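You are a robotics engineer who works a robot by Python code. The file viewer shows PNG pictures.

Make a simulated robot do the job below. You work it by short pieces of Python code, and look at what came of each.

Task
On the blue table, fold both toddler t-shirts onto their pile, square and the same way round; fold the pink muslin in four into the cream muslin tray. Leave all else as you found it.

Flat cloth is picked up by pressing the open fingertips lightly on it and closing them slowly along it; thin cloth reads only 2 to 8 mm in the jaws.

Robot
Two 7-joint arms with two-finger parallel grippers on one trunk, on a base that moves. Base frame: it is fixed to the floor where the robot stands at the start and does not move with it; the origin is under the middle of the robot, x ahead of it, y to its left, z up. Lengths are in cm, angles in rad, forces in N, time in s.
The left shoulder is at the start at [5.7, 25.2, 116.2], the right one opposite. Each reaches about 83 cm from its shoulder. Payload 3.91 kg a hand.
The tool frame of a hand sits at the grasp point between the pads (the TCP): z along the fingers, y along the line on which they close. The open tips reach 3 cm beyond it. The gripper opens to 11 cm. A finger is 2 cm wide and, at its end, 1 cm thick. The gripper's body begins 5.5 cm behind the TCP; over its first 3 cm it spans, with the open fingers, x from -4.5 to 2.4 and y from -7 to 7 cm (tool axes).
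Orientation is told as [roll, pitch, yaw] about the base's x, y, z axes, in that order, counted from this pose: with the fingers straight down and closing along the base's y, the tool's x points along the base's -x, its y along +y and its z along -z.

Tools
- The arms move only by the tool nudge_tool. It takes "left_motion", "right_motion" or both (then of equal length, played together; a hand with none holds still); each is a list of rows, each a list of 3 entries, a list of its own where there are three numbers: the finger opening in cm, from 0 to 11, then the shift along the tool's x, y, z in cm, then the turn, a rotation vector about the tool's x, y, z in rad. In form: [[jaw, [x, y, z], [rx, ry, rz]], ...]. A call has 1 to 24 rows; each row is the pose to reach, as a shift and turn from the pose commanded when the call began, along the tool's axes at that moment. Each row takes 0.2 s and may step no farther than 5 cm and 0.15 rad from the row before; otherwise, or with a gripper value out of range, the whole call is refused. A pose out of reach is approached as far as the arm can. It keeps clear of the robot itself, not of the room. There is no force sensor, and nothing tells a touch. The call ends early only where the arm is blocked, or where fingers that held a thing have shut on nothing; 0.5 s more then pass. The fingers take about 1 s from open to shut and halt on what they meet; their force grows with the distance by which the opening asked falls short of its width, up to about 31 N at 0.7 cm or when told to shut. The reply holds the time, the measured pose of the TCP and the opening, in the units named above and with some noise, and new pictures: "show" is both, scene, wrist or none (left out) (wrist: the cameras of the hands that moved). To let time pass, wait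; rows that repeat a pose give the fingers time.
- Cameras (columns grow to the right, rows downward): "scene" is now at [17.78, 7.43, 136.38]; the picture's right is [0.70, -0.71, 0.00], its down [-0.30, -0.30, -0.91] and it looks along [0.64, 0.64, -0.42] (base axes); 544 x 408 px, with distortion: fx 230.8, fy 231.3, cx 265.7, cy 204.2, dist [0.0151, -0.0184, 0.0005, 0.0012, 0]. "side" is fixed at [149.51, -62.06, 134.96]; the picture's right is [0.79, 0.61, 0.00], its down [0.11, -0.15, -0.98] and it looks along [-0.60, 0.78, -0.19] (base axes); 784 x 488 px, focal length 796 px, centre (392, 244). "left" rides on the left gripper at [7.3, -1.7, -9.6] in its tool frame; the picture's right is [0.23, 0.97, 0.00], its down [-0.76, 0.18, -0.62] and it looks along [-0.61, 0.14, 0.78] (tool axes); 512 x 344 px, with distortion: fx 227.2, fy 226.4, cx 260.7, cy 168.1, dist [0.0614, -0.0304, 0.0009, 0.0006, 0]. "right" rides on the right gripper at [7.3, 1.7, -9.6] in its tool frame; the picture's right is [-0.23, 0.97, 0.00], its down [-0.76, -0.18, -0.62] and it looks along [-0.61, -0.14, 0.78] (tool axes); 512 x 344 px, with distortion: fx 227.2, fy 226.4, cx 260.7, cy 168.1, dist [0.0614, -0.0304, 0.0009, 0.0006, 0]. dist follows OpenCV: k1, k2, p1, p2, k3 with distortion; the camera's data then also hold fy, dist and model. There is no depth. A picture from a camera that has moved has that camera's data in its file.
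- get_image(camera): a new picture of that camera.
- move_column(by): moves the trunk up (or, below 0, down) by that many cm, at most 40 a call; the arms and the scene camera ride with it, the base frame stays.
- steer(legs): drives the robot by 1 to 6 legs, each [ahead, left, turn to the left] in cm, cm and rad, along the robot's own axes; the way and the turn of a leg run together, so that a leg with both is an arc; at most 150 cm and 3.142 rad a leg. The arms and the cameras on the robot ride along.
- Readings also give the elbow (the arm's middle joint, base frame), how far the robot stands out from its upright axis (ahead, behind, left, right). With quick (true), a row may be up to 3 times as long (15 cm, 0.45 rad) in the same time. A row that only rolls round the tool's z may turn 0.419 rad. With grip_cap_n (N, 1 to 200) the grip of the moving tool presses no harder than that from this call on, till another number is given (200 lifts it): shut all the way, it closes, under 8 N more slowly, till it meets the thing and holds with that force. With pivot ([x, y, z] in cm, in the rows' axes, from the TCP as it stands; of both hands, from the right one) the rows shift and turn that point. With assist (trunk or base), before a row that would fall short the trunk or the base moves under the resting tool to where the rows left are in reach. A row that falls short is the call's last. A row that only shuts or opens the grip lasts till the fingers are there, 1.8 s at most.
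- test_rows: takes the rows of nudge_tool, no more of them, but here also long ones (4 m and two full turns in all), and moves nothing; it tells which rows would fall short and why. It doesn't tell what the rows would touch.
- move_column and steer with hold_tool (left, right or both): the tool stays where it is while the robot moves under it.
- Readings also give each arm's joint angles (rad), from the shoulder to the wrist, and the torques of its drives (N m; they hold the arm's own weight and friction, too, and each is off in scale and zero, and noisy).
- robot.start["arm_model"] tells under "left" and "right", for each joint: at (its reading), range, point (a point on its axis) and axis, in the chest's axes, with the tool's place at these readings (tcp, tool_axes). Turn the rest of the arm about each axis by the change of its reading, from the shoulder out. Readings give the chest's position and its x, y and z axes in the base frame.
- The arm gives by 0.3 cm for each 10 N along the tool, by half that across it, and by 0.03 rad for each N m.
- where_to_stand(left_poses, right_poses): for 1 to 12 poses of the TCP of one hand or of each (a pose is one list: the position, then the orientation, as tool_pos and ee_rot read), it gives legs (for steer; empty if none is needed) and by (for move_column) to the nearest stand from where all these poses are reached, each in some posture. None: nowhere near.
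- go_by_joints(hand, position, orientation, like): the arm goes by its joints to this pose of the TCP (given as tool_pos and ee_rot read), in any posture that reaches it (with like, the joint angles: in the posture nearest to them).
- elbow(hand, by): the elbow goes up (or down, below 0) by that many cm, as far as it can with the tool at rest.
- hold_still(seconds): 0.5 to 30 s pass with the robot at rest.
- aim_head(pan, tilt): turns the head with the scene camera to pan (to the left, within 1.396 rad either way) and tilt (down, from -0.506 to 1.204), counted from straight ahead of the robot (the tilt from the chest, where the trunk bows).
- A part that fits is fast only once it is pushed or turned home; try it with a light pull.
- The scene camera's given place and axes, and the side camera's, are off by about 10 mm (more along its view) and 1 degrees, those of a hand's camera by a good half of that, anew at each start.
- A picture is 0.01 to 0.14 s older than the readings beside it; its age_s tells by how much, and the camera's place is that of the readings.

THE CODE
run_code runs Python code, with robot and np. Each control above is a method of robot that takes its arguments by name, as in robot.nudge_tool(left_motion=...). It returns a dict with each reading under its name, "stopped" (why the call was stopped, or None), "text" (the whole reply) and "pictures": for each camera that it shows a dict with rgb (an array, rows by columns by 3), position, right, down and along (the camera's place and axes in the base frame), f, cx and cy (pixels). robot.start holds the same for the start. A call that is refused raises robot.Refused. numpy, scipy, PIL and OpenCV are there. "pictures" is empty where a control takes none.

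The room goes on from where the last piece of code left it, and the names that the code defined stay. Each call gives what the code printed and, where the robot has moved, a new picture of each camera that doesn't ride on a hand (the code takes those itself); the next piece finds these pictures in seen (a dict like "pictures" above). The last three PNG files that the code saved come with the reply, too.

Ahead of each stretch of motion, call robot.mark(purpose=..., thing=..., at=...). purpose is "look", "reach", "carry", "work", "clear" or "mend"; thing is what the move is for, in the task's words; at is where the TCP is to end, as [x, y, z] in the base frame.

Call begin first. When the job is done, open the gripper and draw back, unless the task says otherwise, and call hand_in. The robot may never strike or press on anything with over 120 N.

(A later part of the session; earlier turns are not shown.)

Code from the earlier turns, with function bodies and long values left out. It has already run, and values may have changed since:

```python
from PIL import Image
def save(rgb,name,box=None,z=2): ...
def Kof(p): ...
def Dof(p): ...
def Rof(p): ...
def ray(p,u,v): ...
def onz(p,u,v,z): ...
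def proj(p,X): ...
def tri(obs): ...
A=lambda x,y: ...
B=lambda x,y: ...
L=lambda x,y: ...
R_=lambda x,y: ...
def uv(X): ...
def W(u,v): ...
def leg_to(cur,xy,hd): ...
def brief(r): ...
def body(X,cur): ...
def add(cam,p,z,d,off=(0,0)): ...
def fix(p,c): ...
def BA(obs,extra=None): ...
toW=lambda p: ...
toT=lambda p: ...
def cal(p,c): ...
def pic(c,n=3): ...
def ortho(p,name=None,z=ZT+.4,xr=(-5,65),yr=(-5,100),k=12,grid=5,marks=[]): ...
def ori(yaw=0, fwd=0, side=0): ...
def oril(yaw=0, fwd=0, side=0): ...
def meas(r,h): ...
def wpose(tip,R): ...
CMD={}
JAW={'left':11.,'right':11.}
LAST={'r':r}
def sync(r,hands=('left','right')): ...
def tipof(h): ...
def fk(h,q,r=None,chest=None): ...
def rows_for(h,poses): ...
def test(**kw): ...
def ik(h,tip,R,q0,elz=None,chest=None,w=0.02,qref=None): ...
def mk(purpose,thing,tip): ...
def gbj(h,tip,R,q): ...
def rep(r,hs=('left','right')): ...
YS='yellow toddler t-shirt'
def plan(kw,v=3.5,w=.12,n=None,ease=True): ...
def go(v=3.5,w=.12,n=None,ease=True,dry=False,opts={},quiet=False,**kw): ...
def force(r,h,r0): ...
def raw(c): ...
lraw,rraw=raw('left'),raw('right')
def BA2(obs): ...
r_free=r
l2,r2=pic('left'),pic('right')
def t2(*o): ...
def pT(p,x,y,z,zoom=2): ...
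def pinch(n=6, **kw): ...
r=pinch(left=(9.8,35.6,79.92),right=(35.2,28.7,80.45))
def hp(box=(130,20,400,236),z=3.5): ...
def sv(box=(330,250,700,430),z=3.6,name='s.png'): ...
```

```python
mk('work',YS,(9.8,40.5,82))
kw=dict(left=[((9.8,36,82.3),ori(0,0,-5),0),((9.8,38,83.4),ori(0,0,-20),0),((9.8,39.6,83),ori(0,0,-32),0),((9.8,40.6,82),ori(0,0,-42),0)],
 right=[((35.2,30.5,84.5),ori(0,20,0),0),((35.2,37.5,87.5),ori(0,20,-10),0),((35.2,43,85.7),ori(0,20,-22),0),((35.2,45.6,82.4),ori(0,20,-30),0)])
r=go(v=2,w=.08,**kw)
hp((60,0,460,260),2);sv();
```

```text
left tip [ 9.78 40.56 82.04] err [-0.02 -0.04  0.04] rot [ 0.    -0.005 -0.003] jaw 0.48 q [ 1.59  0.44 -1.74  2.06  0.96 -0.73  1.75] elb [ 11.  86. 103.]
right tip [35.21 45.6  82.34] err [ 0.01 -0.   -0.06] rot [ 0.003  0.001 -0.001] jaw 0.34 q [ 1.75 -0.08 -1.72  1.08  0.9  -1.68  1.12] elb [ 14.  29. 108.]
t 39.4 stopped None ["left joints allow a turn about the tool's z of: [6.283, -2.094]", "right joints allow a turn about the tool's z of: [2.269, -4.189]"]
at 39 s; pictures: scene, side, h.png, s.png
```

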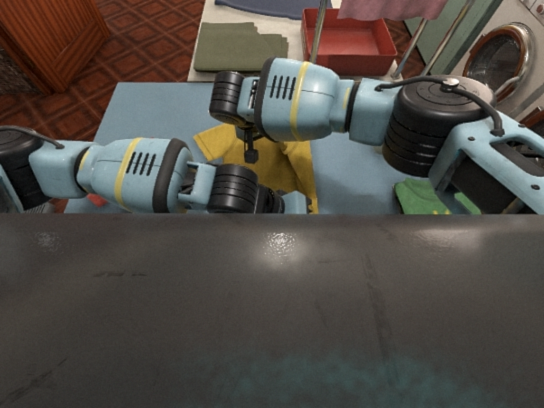

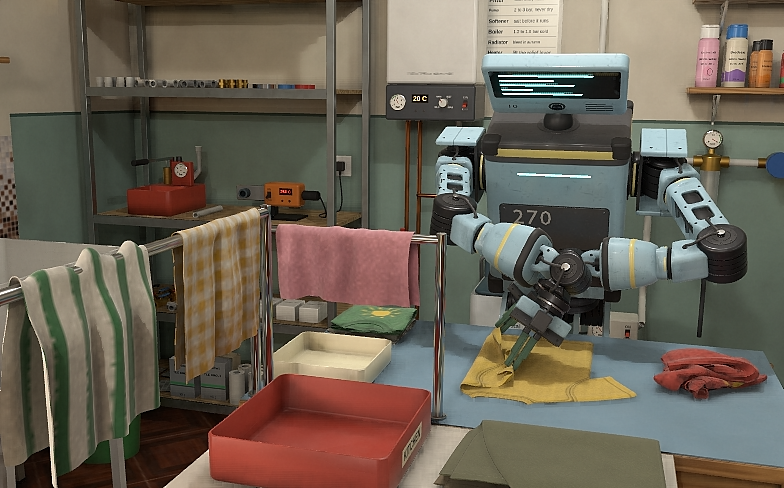

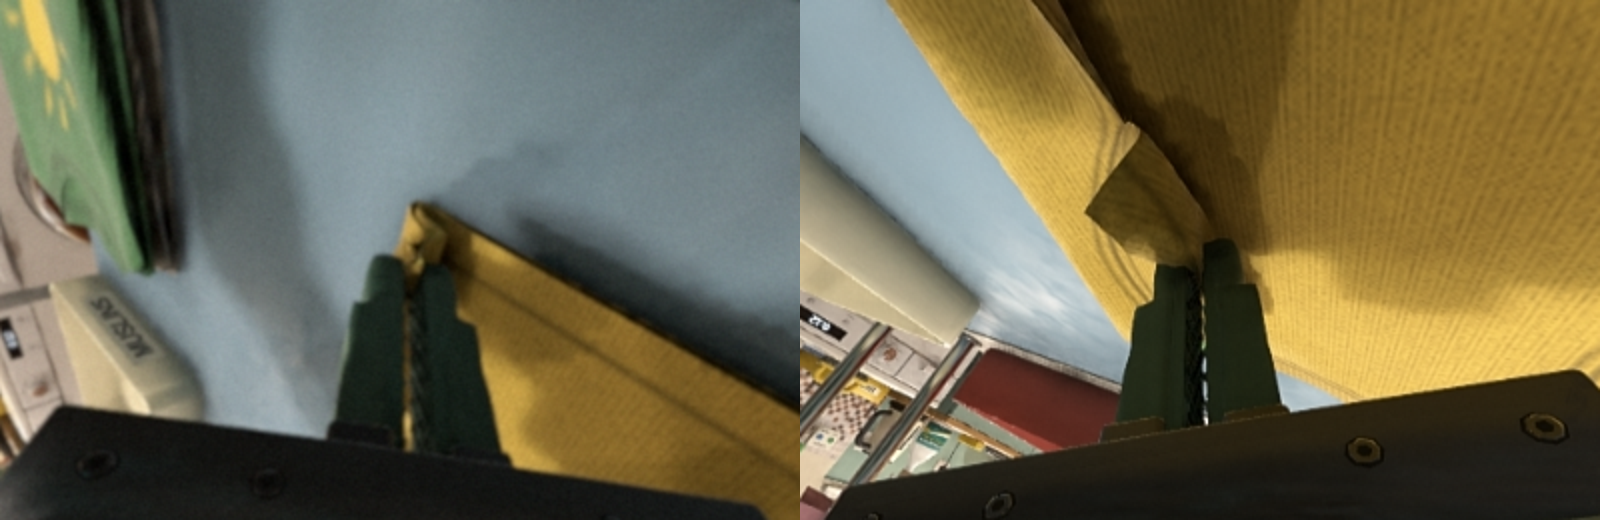

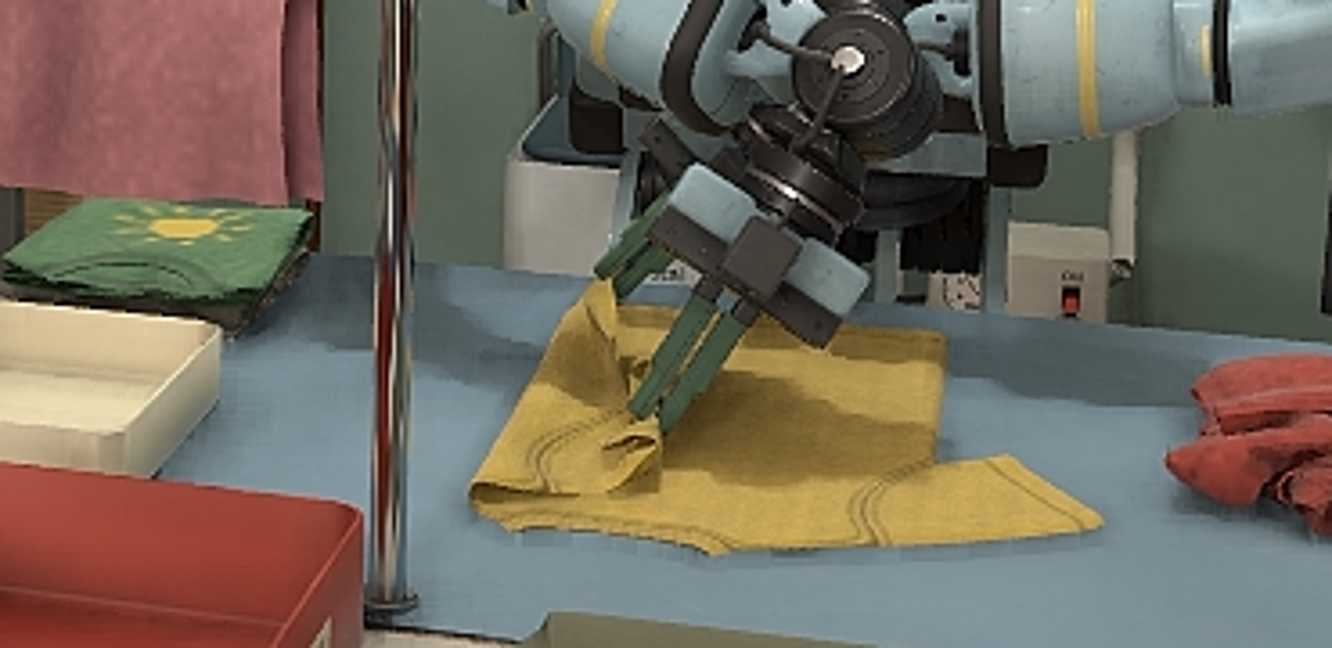

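```python
ZT=80.0
ims=[ortho(pic(c),'t.png',z=80.6,xr=(0,55),yr=(25,72),k=11) is None or np.asarray(Image.open('t.png')) for c in ('scene','right','left')]
Image.fromarray(np.concatenate(ims,1)).save('t.png')
ortho(pic('side'),'u.png',z=80.6,xr=(0,55),yr=(25,72),k=14);
```

```text
at 39 s; pictures: t.png, u.png
```

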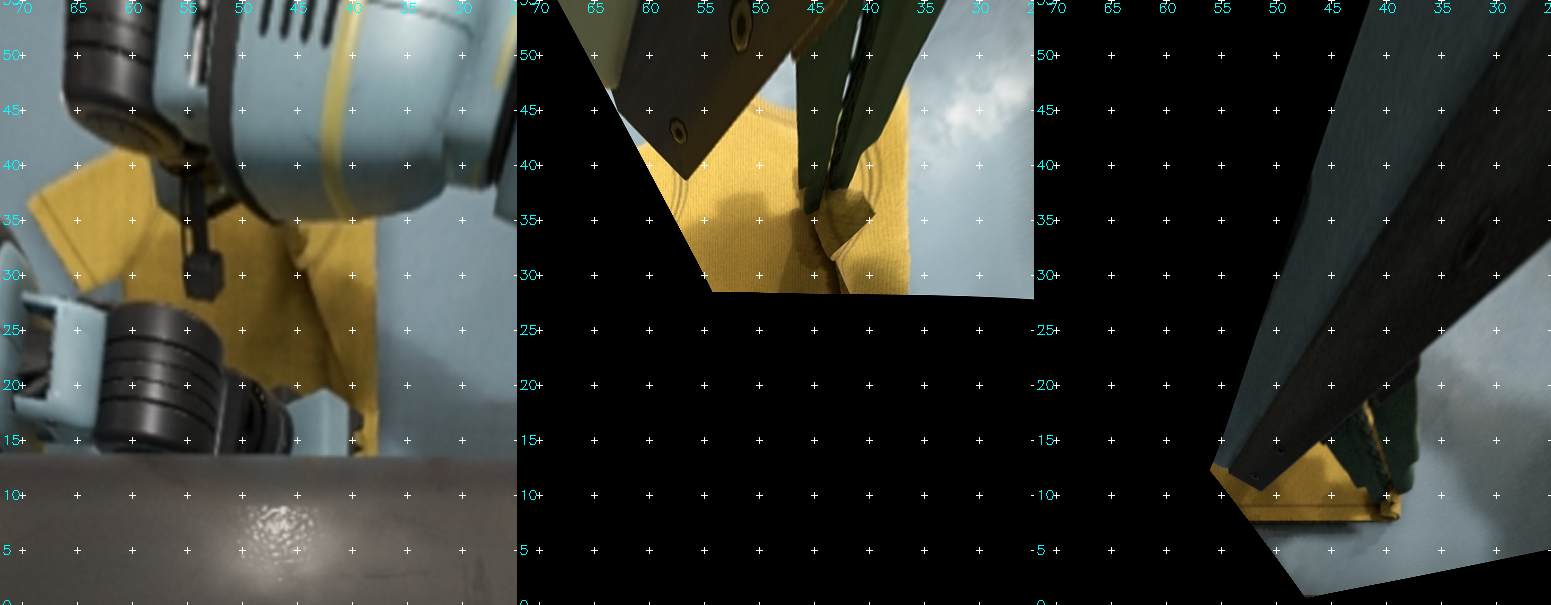

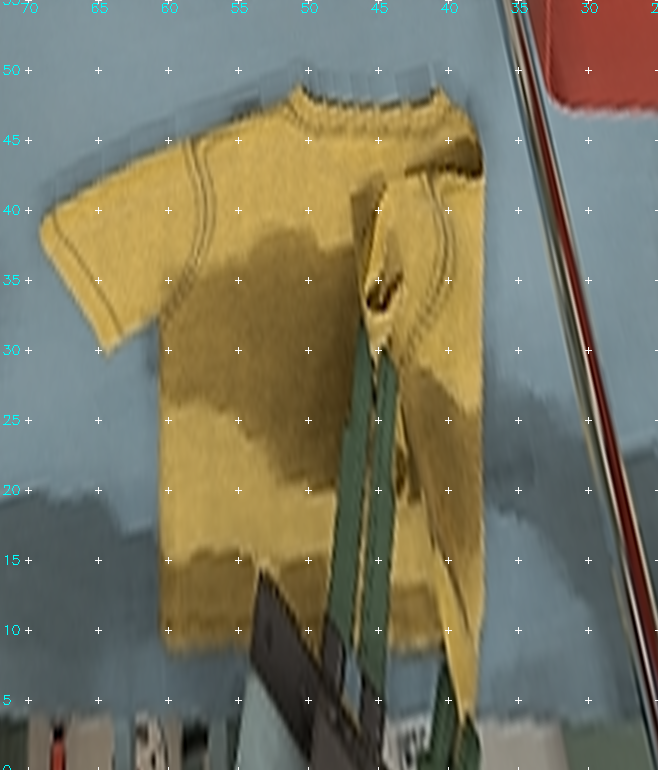

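```python
mk('clear',YS,(14,60,92))
kw=dict(left=[((9.8,41.3,81.4),ori(0,0,-45),0),((9.8,41.5,82.0),ori(0,0,-42),2.2),((9.8,42.3,82.1),ori(0,0,-35),2.4),((9.8,47,82.3),ori(0,0,-25),2.4),((11,53,86),ori(0,0,-10),3),((15,61,93),ori(0,0,0),4)],
 right=[((35.2,46,81.9),ori(0,20,-30),0),((35.2,46.2,82.3),ori(0,20,-28),2.4),((35.2,47,82.4),ori(0,20,-20),2.6),((35.2,52,83),ori(0,20,-8),2.6),((33,51,88),ori(0,15,0),3),((28,43,94),ori(0,5,0),4)])
go(n=[2,2,2,3,3,4],dry=True,ease=False,**kw)
r=go(n=[2,2,2,3,3,4],ease=False,**kw)
def look(xr=(0,55),yr=(25,75),k=10,z=80.6,cs=('scene','right','left','side')):
    P={c:pic(c) for c in cs};ims=[]
    for c in cs: ortho(P[c],'t.png',z=z,xr=xr,yr=yr,k=k);ims.append(np.asarray(Image.open('t.png')))
    im=np.concatenate(ims,1) if len(ims)!=4 else np.concatenate([np.concatenate(ims[:2],1),np.concatenate(ims[2:],1)],0)
    Image.fromarray(im).save('t.png');return P
look();sv();
```

```text
16 rows: every row is in reach
left tip [15.04 60.99 93.04] err [ 0.04 -0.01  0.04] rot [ 0.  0. -0.] jaw 4.06 q [ 2.11  0.62 -1.73  2.16  1.6  -1.44  1.53] elb [ 11.  91. 119.]
right tip [28.04 42.96 94.03] err [ 0.04 -0.04  0.03] rot [ 0.     0.001 -0.   ] jaw 4.03 q [ 1.8   0.35 -1.32  1.64  1.32 -1.73  1.23] elb [ 14.  15. 111.]
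t 43.1 stopped None ["left joints allow a turn about the tool's z of: [4.538, -1.396]", "right joints allow a turn about the tool's z of: [1.745, -4.189]"]
at 43 s; pictures: scene, side, t.png, s.png
```

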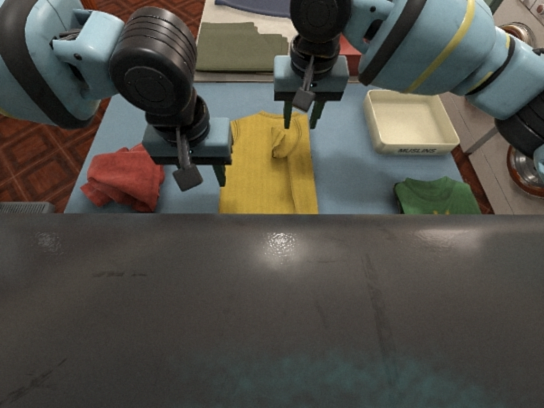

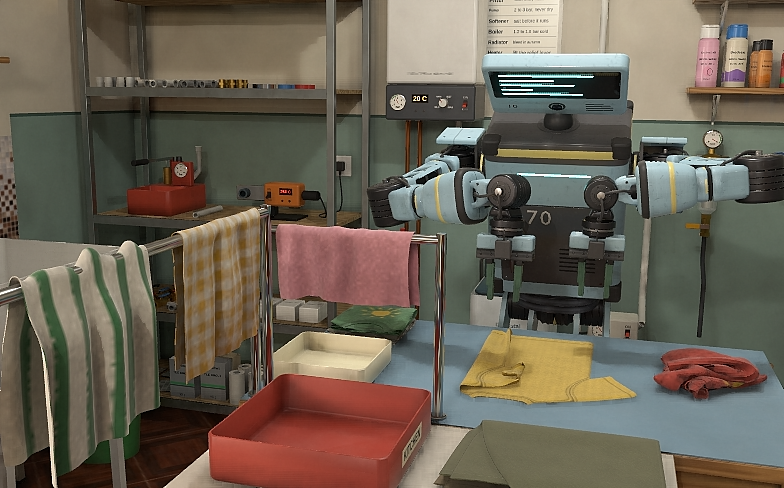

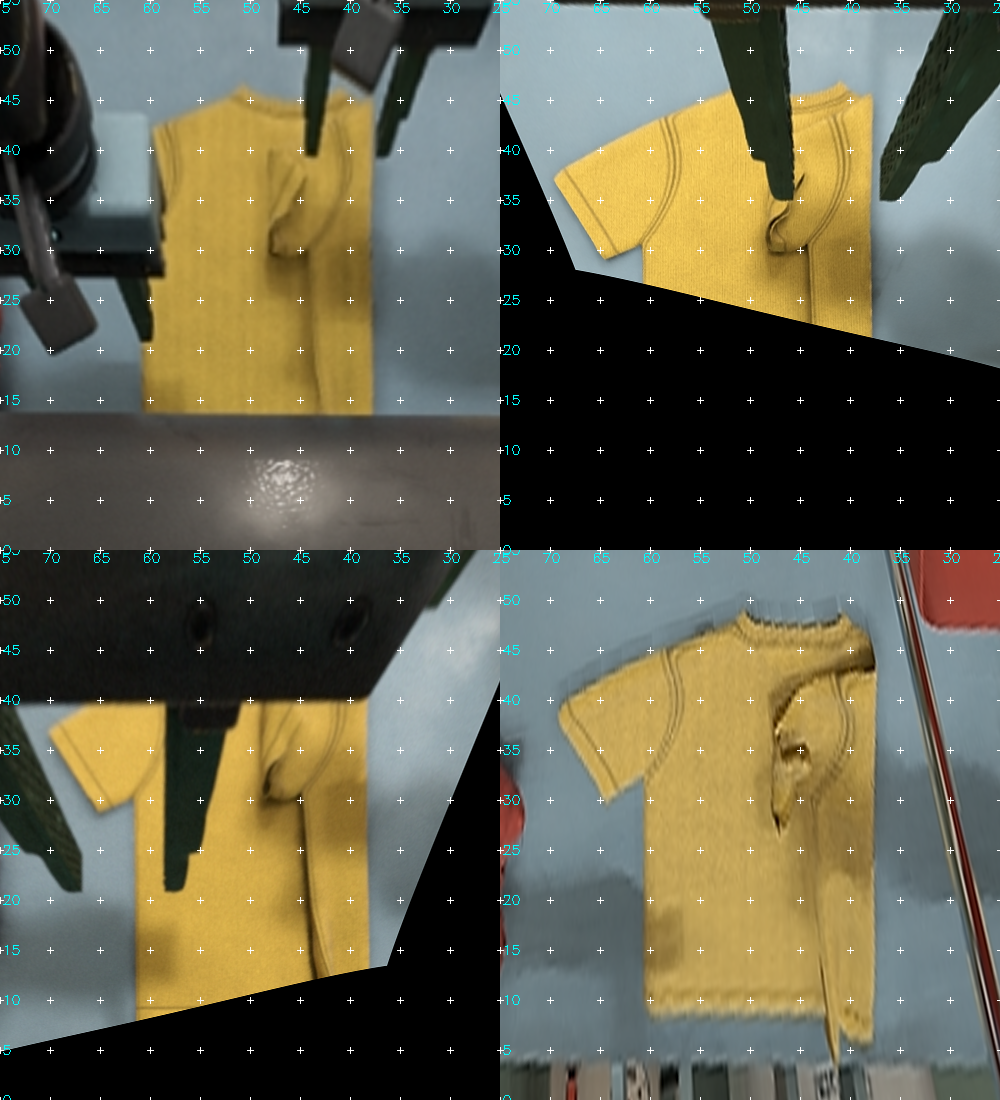

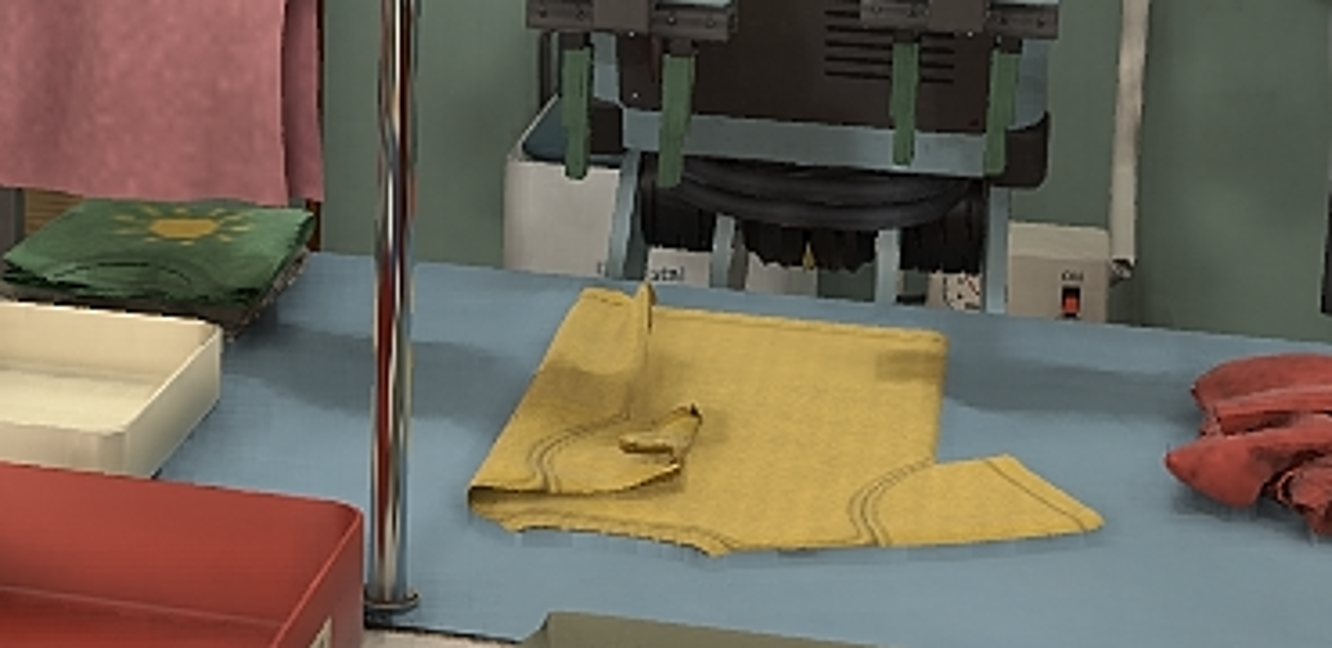

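```python
a,b=pic('left'),pic('right');save(b['rgb'],'a.png',(130,0,400,160),5);sv((450,320,560,410),10);save(pic('scene')['rgb'],'b.png',(220,90,340,215),8)
```

```text
at 43 s; pictures: a.png, s.png, b.png
```

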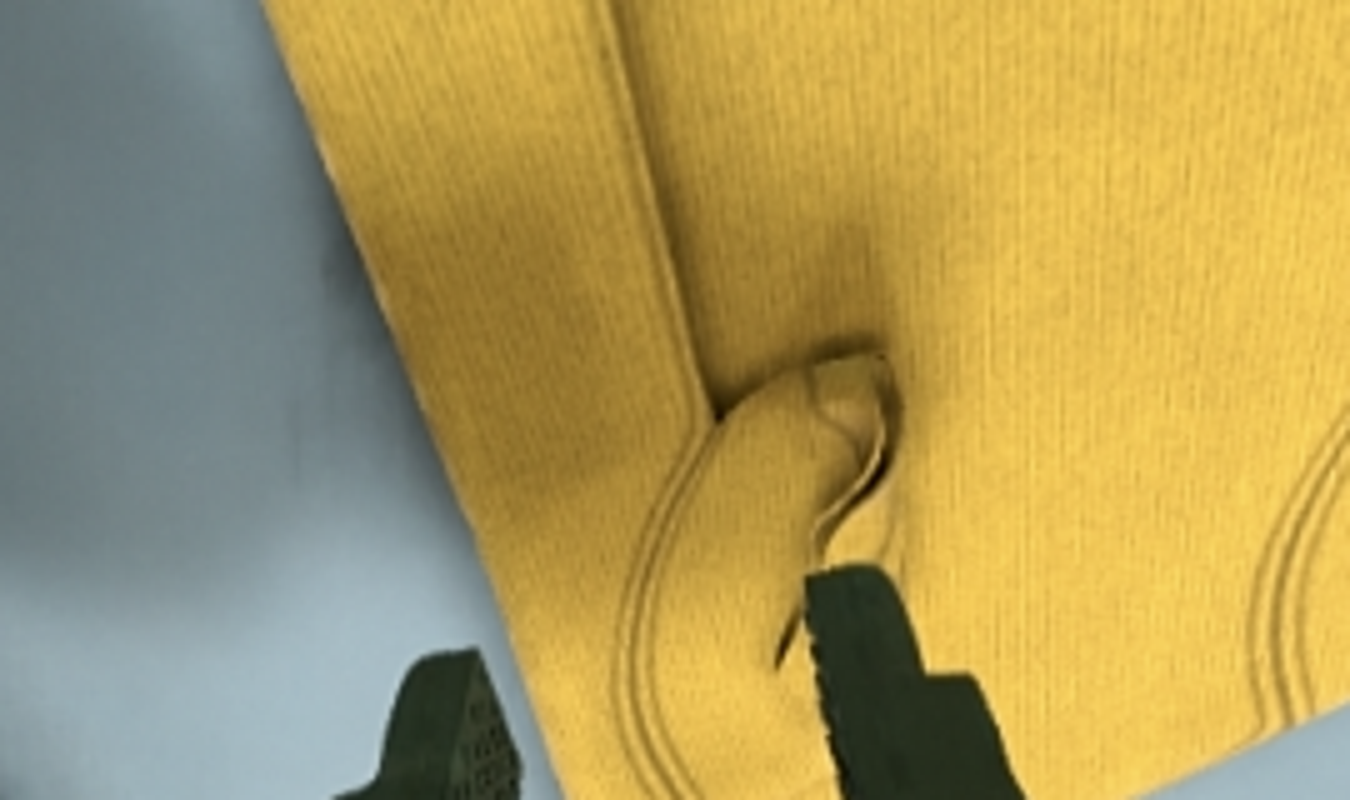

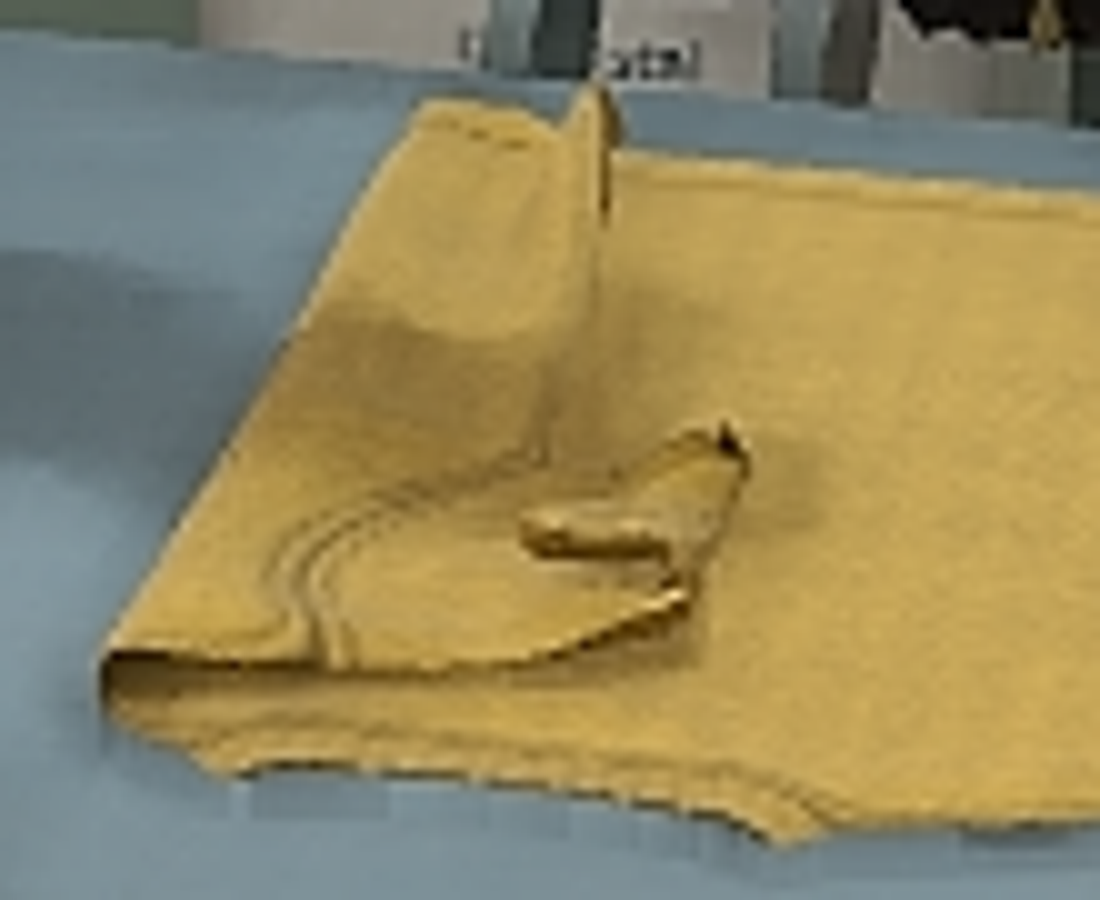

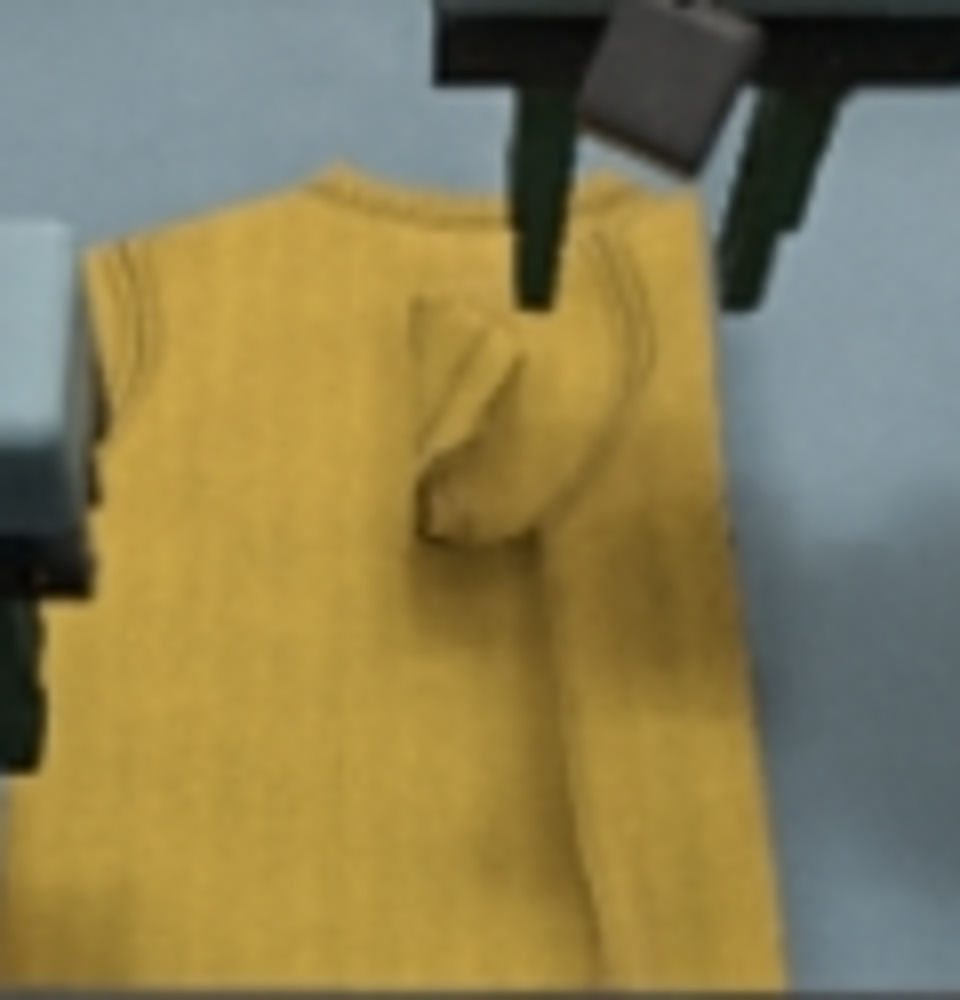

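```python
mk('work',YS,(35,41,82))
kw=dict(left=[((30,62,94),ori(0,15),3),((36,47,88),ori(0,22),2),((36,41,84),ori(0,22),2),((36,40.5,81.7),ori(0,22),2)],
        right=[((13,38,93),ori(0,0),3),((9,36,88),ori(0,0),2),((9,37.5,84),ori(0,0),2),((9,38.2,81.6),ori(0,0),2)])
kw2=dict(left=[((36,44,81.3),ori(0,22),2),((35.7,50,81.1),ori(0,22),2),((35.5,54.5,81.0),ori(0,22),2),((35,60,85),ori(0,20),3.5),((34.6,64.6,86),ori(0,20),4)],
        right=[((9,40.5,81.0),ori(0,0),2),((9,44.5,80.8),ori(0,0),2),((9,47.5,80.9),ori(0,0),2),((9.5,53,84),ori(0,0),2.6),((9.8,58.8,86),ori(0,0),3)])
go(dry=True,**{h:kw[h]+kw2[h] for h in kw})
```

```text
21 rows: every row is in reach
at 43 s; pictures: scene, side
```

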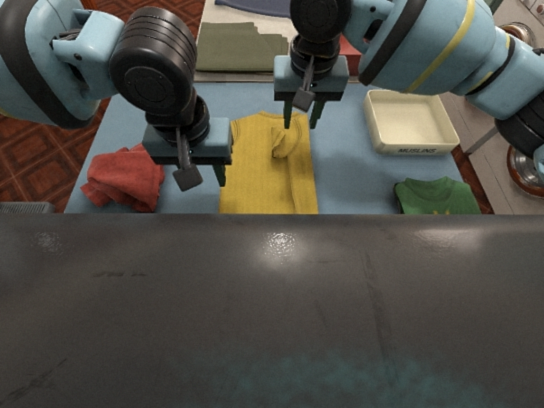

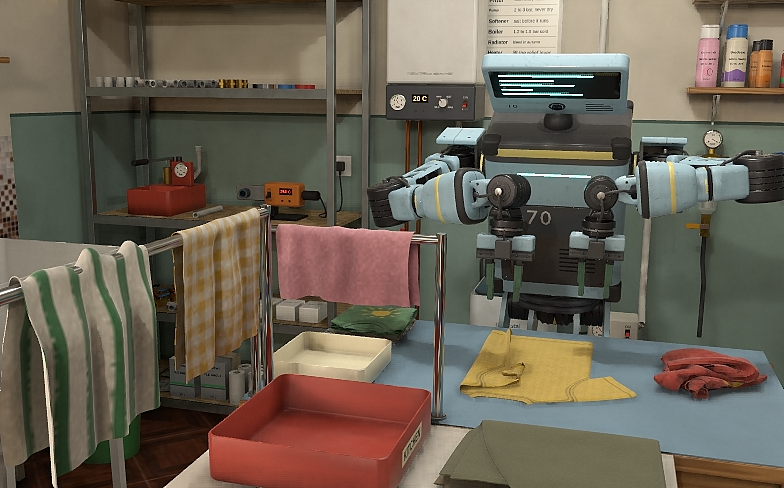

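```python
kw=dict(left=[((30,62,94),ori(0,15),3),((36,47,88),ori(0,22),2),((36,41.5,85),ori(0,22),2),((36,41,82.2),ori(0,22),2)],
        right=[((13,38,93),ori(0,0),3),((9,36,88),ori(0,0),2),((9,37,85),ori(0,0),2),((9,38,82.2),ori(0,0),2)])
kw2=dict(left=[((36,44,81.7),ori(0,22),2),((35.7,50,81.5),ori(0,22),2),((35.5,54.5,81.5),ori(0,22),2),((35,60,85),ori(0,20),3.5),((34.6,64.6,86),ori(0,20),4)],
        right=[((9,40.5,81.5),ori(0,0),2),((9,44.5,81.2),ori(0,0),2),((9,47.5,81.2),ori(0,0),2),((9.5,53,84),ori(0,0),2.6),((9.8,58.8,86),ori(0,0),3)])
r=go(n=[4,4,1.5,1.5,2,3,2,2,2],ease=False,**{h:kw[h]+kw2[h] for h in kw})
look();sv();
```

```text
left tip [34.6  64.52 86.03] err [ 0.   -0.08  0.03] rot [-0.005  0.005 -0.   ] jaw 4.03 q [ 2.01  0.57 -1.87  1.69  1.21 -1.14  1.25] elb [ 12.  90. 116.]
right tip [ 9.76 58.75 86.  ] err [-0.04 -0.05  0.  ] rot [-0.002  0.005  0.002] jaw 3.0 q [ 1.63 -0.04 -1.5   1.76  1.23 -1.72  1.76] elb [ 13.  28. 105.]
t 49.2 stopped None ["left joints allow a turn about the tool's z of: [4.363, -1.92]", "right joints allow a turn about the tool's z of: [1.396, -4.712]"]
at 49 s; pictures: scene, side, t.png, s.png
```

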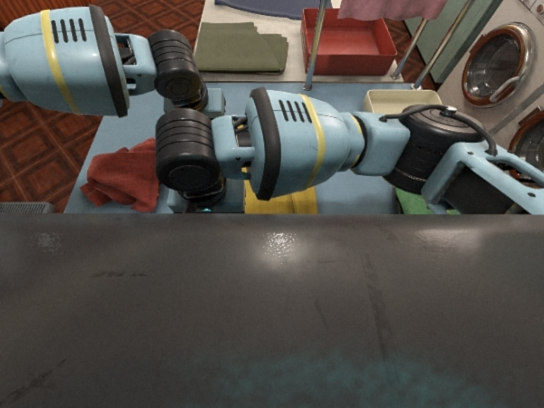

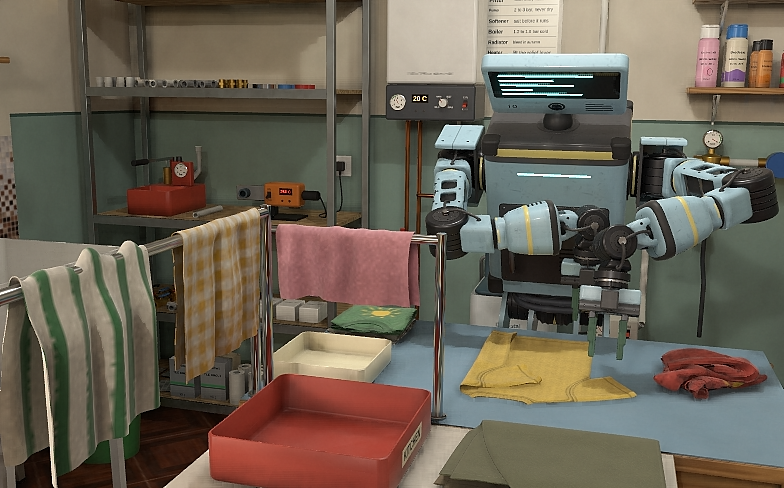

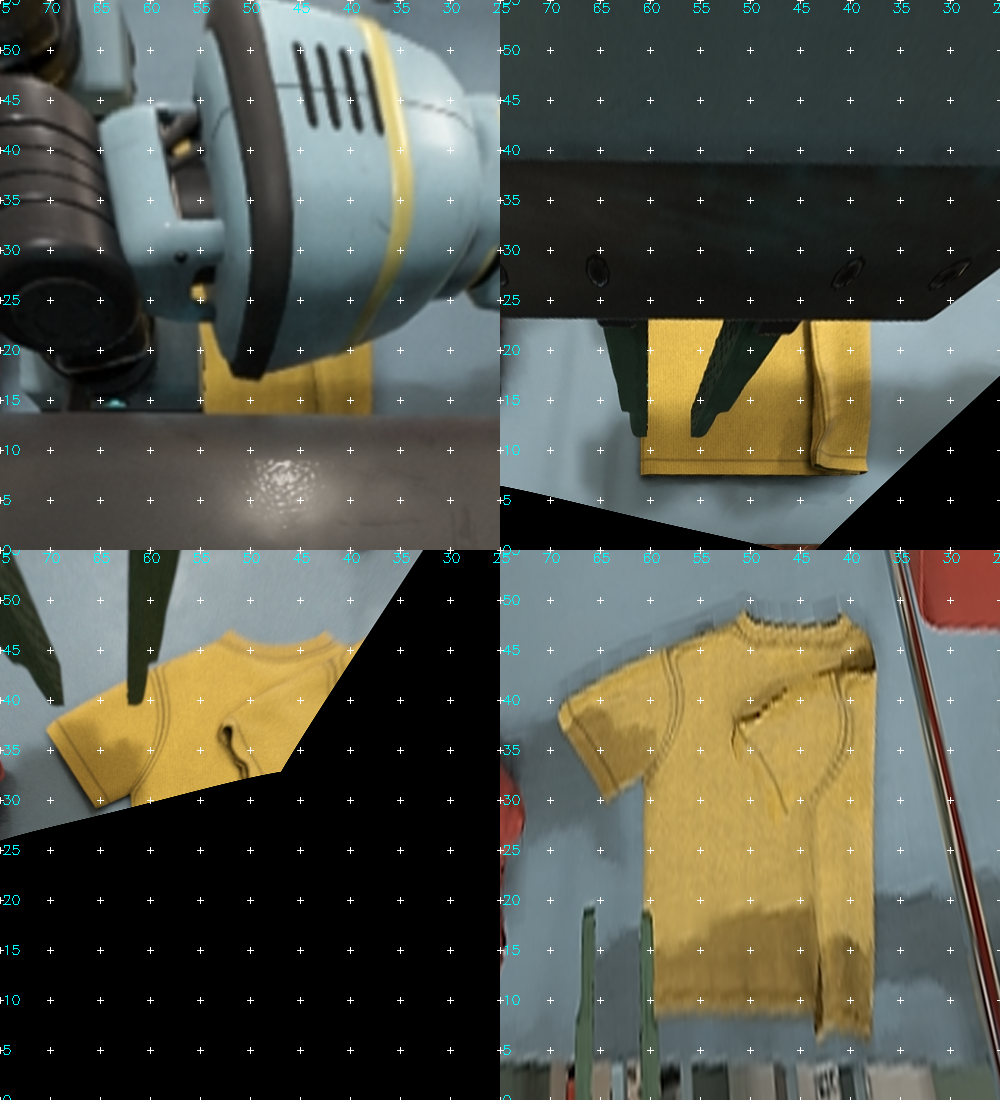

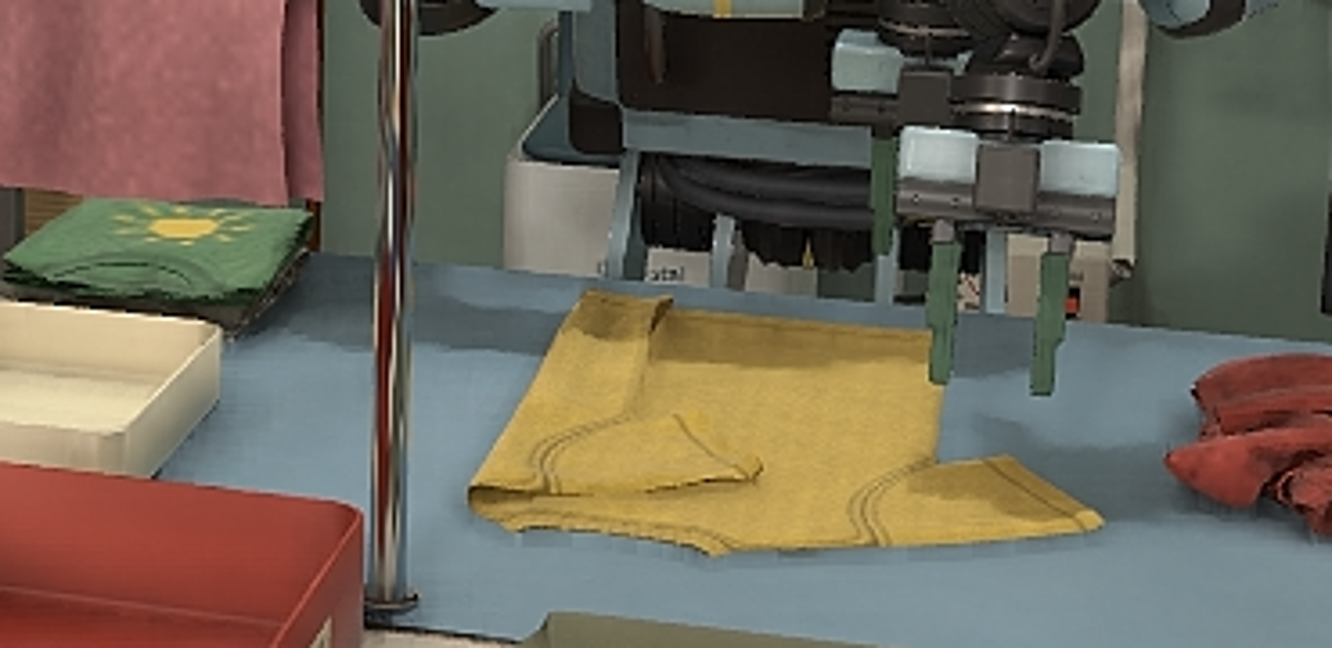

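```python
mk('reach',YS,(35.2,66.6,80.3))
r=go(left=[((35.2,66.6,83),ori(0,20),4),((35.2,66.6,80.2),ori(0,20),4)],right=[((9.4,59.7,83),ori(0),3),((9.4,59.7,79.95),ori(0),3)],n=[2,4])
hp(z=3);
```

```text
left tip [35.22 66.59 80.58] err [ 0.02 -0.01  0.38] rot [ 0.002 -0.002  0.004] jaw 4.03 q [ 1.92  0.57 -1.91  1.61  1.13 -1.05  1.23] elb [ 12.  90. 113.]
right tip [ 9.4  59.69 80.17] err [ 0.   -0.01  0.22] rot [-0.004  0.002  0.002] jaw 3.0 q [ 1.55 -0.06 -1.59  1.68  1.13 -1.63  1.72] elb [ 12.  29. 102.]
t 50.8 stopped None ["left joints allow a turn about the tool's z of: [4.363, -1.92]", "right joints allow a turn about the tool's z of: [1.571, -4.712]"]
at 51 s; pictures: scene, side, h.png
```

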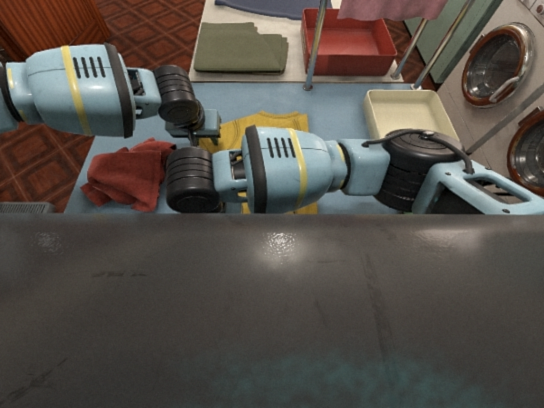

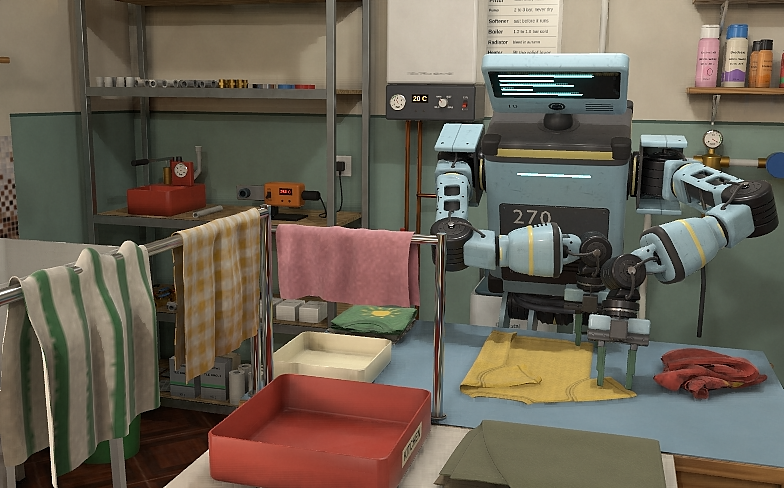

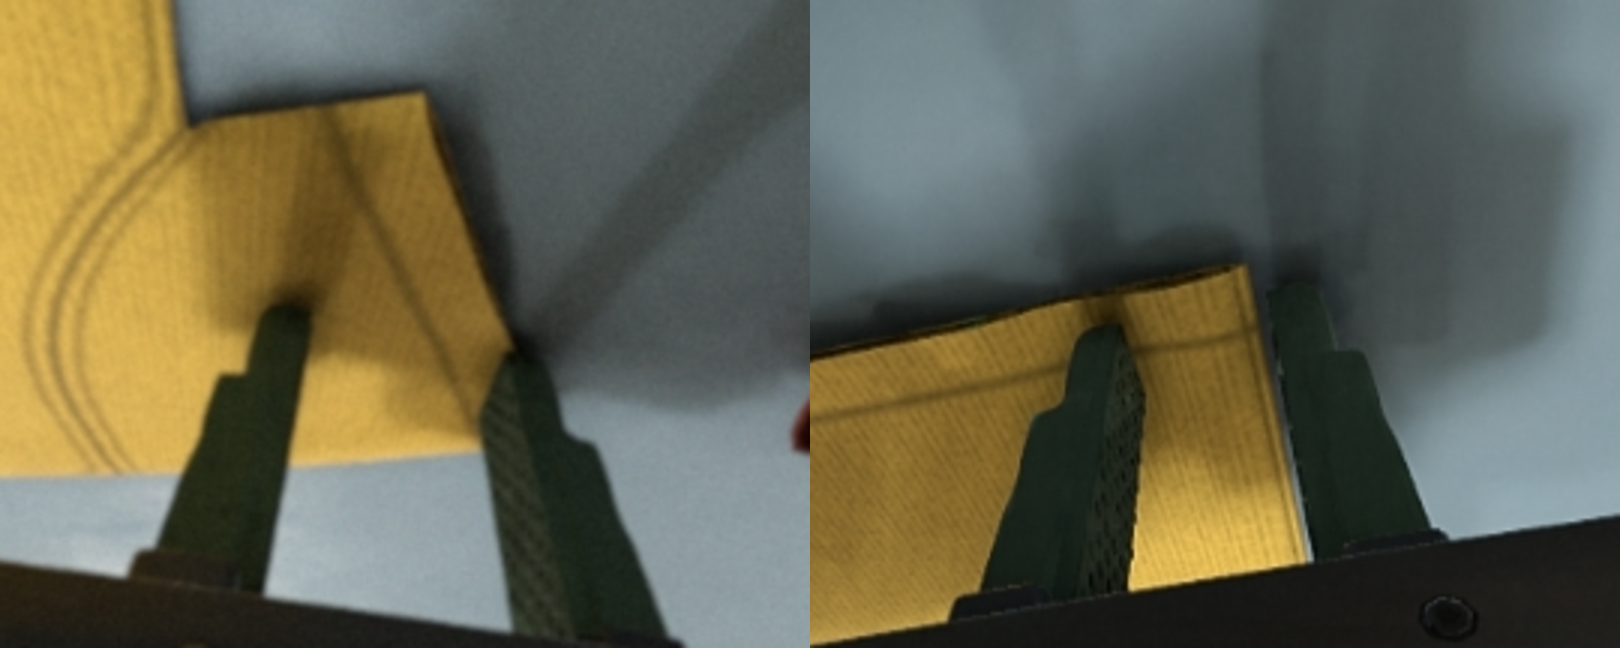

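```python
mk('work',YS,(35.2,64.9,80.4))
def pinch(n=6,lead=1,**kw):
    rows={}
    for h,t in kw.items():
        p0,R=CMD[h];p1=np.array(t,float)-3*R[:,2];j0=JAW[h];L=[]
        for i in range(1,n+2):
            a=min(1,i/n);j=j0*(1-max(0,i-lead)/n);p=p0+(p1-p0)*a;p[2]=p0[2]+(p1[2]-p0[2])*min(1,2*a);L.append((p,R,0. if j<1.25 else j))
        L+= [L[-1]];rows[h]=L
    r=robot.nudge_tool(**{h+'_motion':rows_for(h,L) for h,L in rows.items()});LAST['r']=r
    for h,L in rows.items(): CMD[h]=L[-1][:2];JAW[h]=0.
    rep(r,list(kw));return r
r=pinch(left=(35.2,64.9,80.35),right=(9.4,58.5,79.97))
hp(z=3);look(cs=('side',),k=14);
```

```text
left tip [35.27 64.92 80.62] err [0.07 0.02 0.27] rot [-0.002 -0.005  0.001] jaw 0.28 q [ 1.92  0.53 -1.92  1.6   1.13 -1.04  1.26] elb [ 12.  89. 113.]
right tip [ 9.4  58.6  80.18] err [0.   0.1  0.21] rot [ 0.004  0.001 -0.001] jaw 0.28 q [ 1.54 -0.02 -1.59  1.72  1.12 -1.63  1.73] elb [ 12.  28. 102.]
t 52.9 stopped None ["left joints allow a turn about the tool's z of: [4.363, -1.92]", "right joints allow a turn about the tool's z of: [1.571, -4.712]"]
at 53 s; pictures: scene, side, h.png, t.png
```

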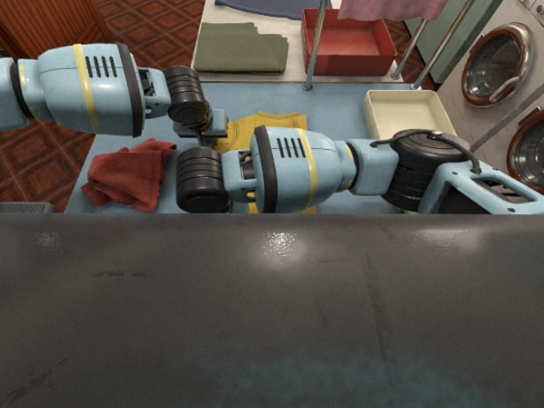

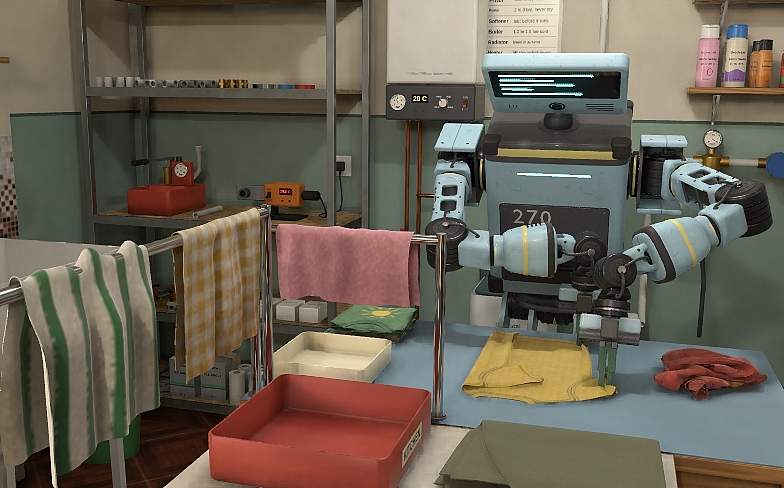

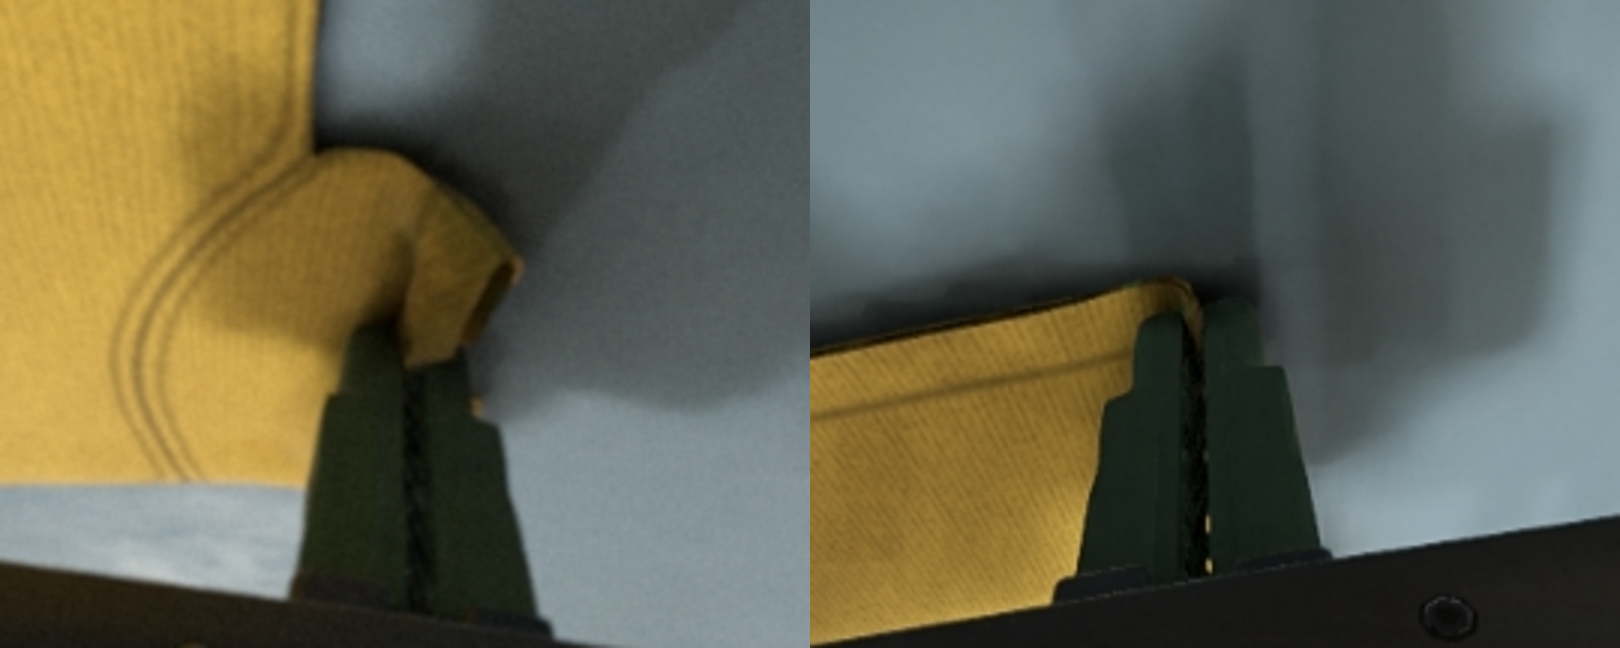

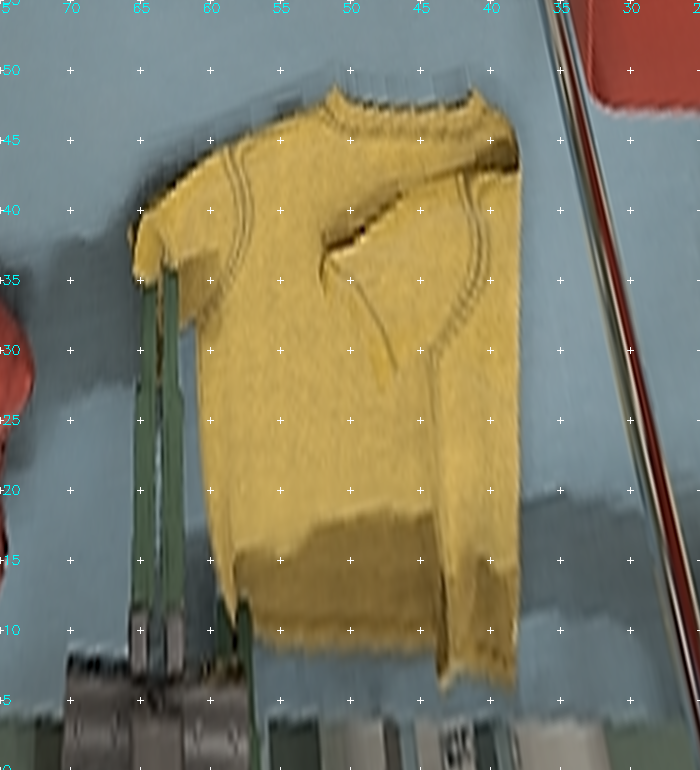

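```python
kw=dict(right=[((9.4,58,82.5),ori(0,0,5),0),((9.4,54.6,84),ori(0,0,20),0),((9.4,52.3,83.2),ori(0,0,33),0),((9.4,50.9,81.8),ori(0,0,43),0)],
 left=[((35.2,63,85),ori(0,20,0),0),((35.2,55,88.3),ori(0,20,10),0),((35.2,49,86.3),ori(0,20,22),0),((35.2,46,82.7),ori(0,20,30),0)])
go(v=2,w=.08,dry=True,**kw)
mk('work',YS,(35.2,46,82.7))
r=go(v=2,w=.08,**kw)
look();sv();
```

```text
15 rows: left hand would fall short: row 14, 15 (row 14: the arm would meet the robot's body; short by 0.5 cm and 0.017 rad; the last pose is in reach with the trunk moved by -10.0 cm; with assist the robot looks for a place from which the rows are in reach)
left tip [35.19 46.75 83.88] err [-0.01  0.75  1.18] rot [-0.038  0.002  0.004] jaw 0.28 q [ 1.91 -0.29 -2.    0.86  1.26 -1.52  1.16] elb [ 13.  62. 112.]
right tip [ 9.37 51.11 82.12] err [-0.03  0.21  0.32] rot [-0.031 -0.003  0.002] jaw 0.25 q [ 1.27  0.65 -1.4   2.18  1.03 -0.94  1.42] elb [ 3.  6. 98.]
t 56.2 stopped None ["left hand out of reach, approached as far as the arm can: row 14 (row 14: the arm would meet the robot's body; short by 0.5 cm and 0.017 rad)", "left joints allow a turn about the tool's z of: [0.0, -1.92]", "right joints allow a turn about the tool's z of: [2.269, -6.283]"]
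!!! resynced
Traceback (most recent call last):
  File "code32", line 6, in <module>
    r=go(v=2,w=.08,**kw)
  File "code18", line 42, in go
    rep(r);sync(r,hs);print('!!! resynced');raise Exception('stopped')
                                            ^^^^^^^^^^^^^^^^^^^^^^^^^^
Exception: stopped
at 56 s; pictures: scene, side
```

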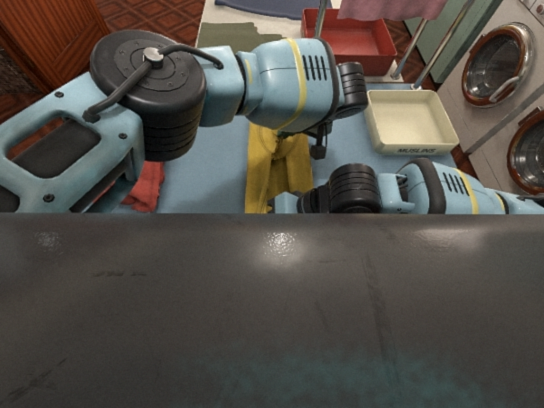

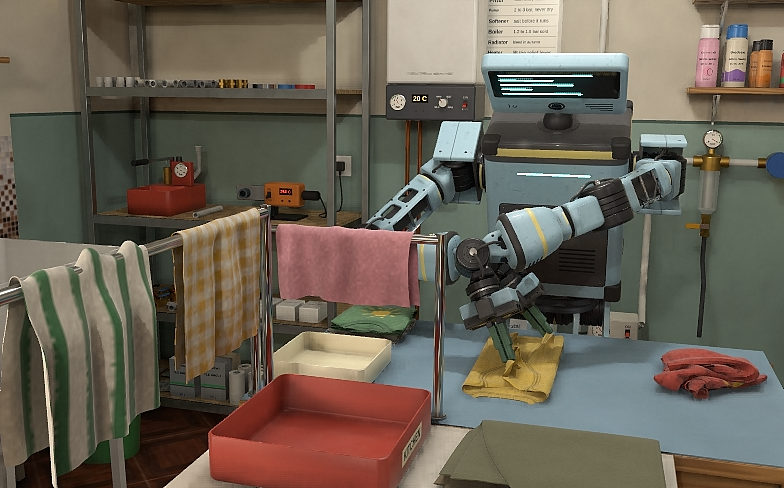

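```python
_go=go
def go(check=True,**kw):
    if check and not kw.get('dry'):
        k2={a:b for a,b in kw.items() if a in('left','right')}
        out=plan(k2,kw.get('v',3.5),kw.get('w',.12),kw.get('n'),kw.get('ease',True));N=len(next(iter(out.values())))
        idx=np.unique(np.linspace(0,N-1,min(N,24)).round().astype(int))
        t=robot.test_rows(**{h+'_motion':rows_for(h,[out[h][i] for i in idx]) for h in out})['text']
        if 'every row is in reach' not in t: raise Exception('NOT RUN (%d rows): '%N+t)
    return _go(**kw)
look();sv();
```

```text
at 61 s; pictures: t.png, s.png
```

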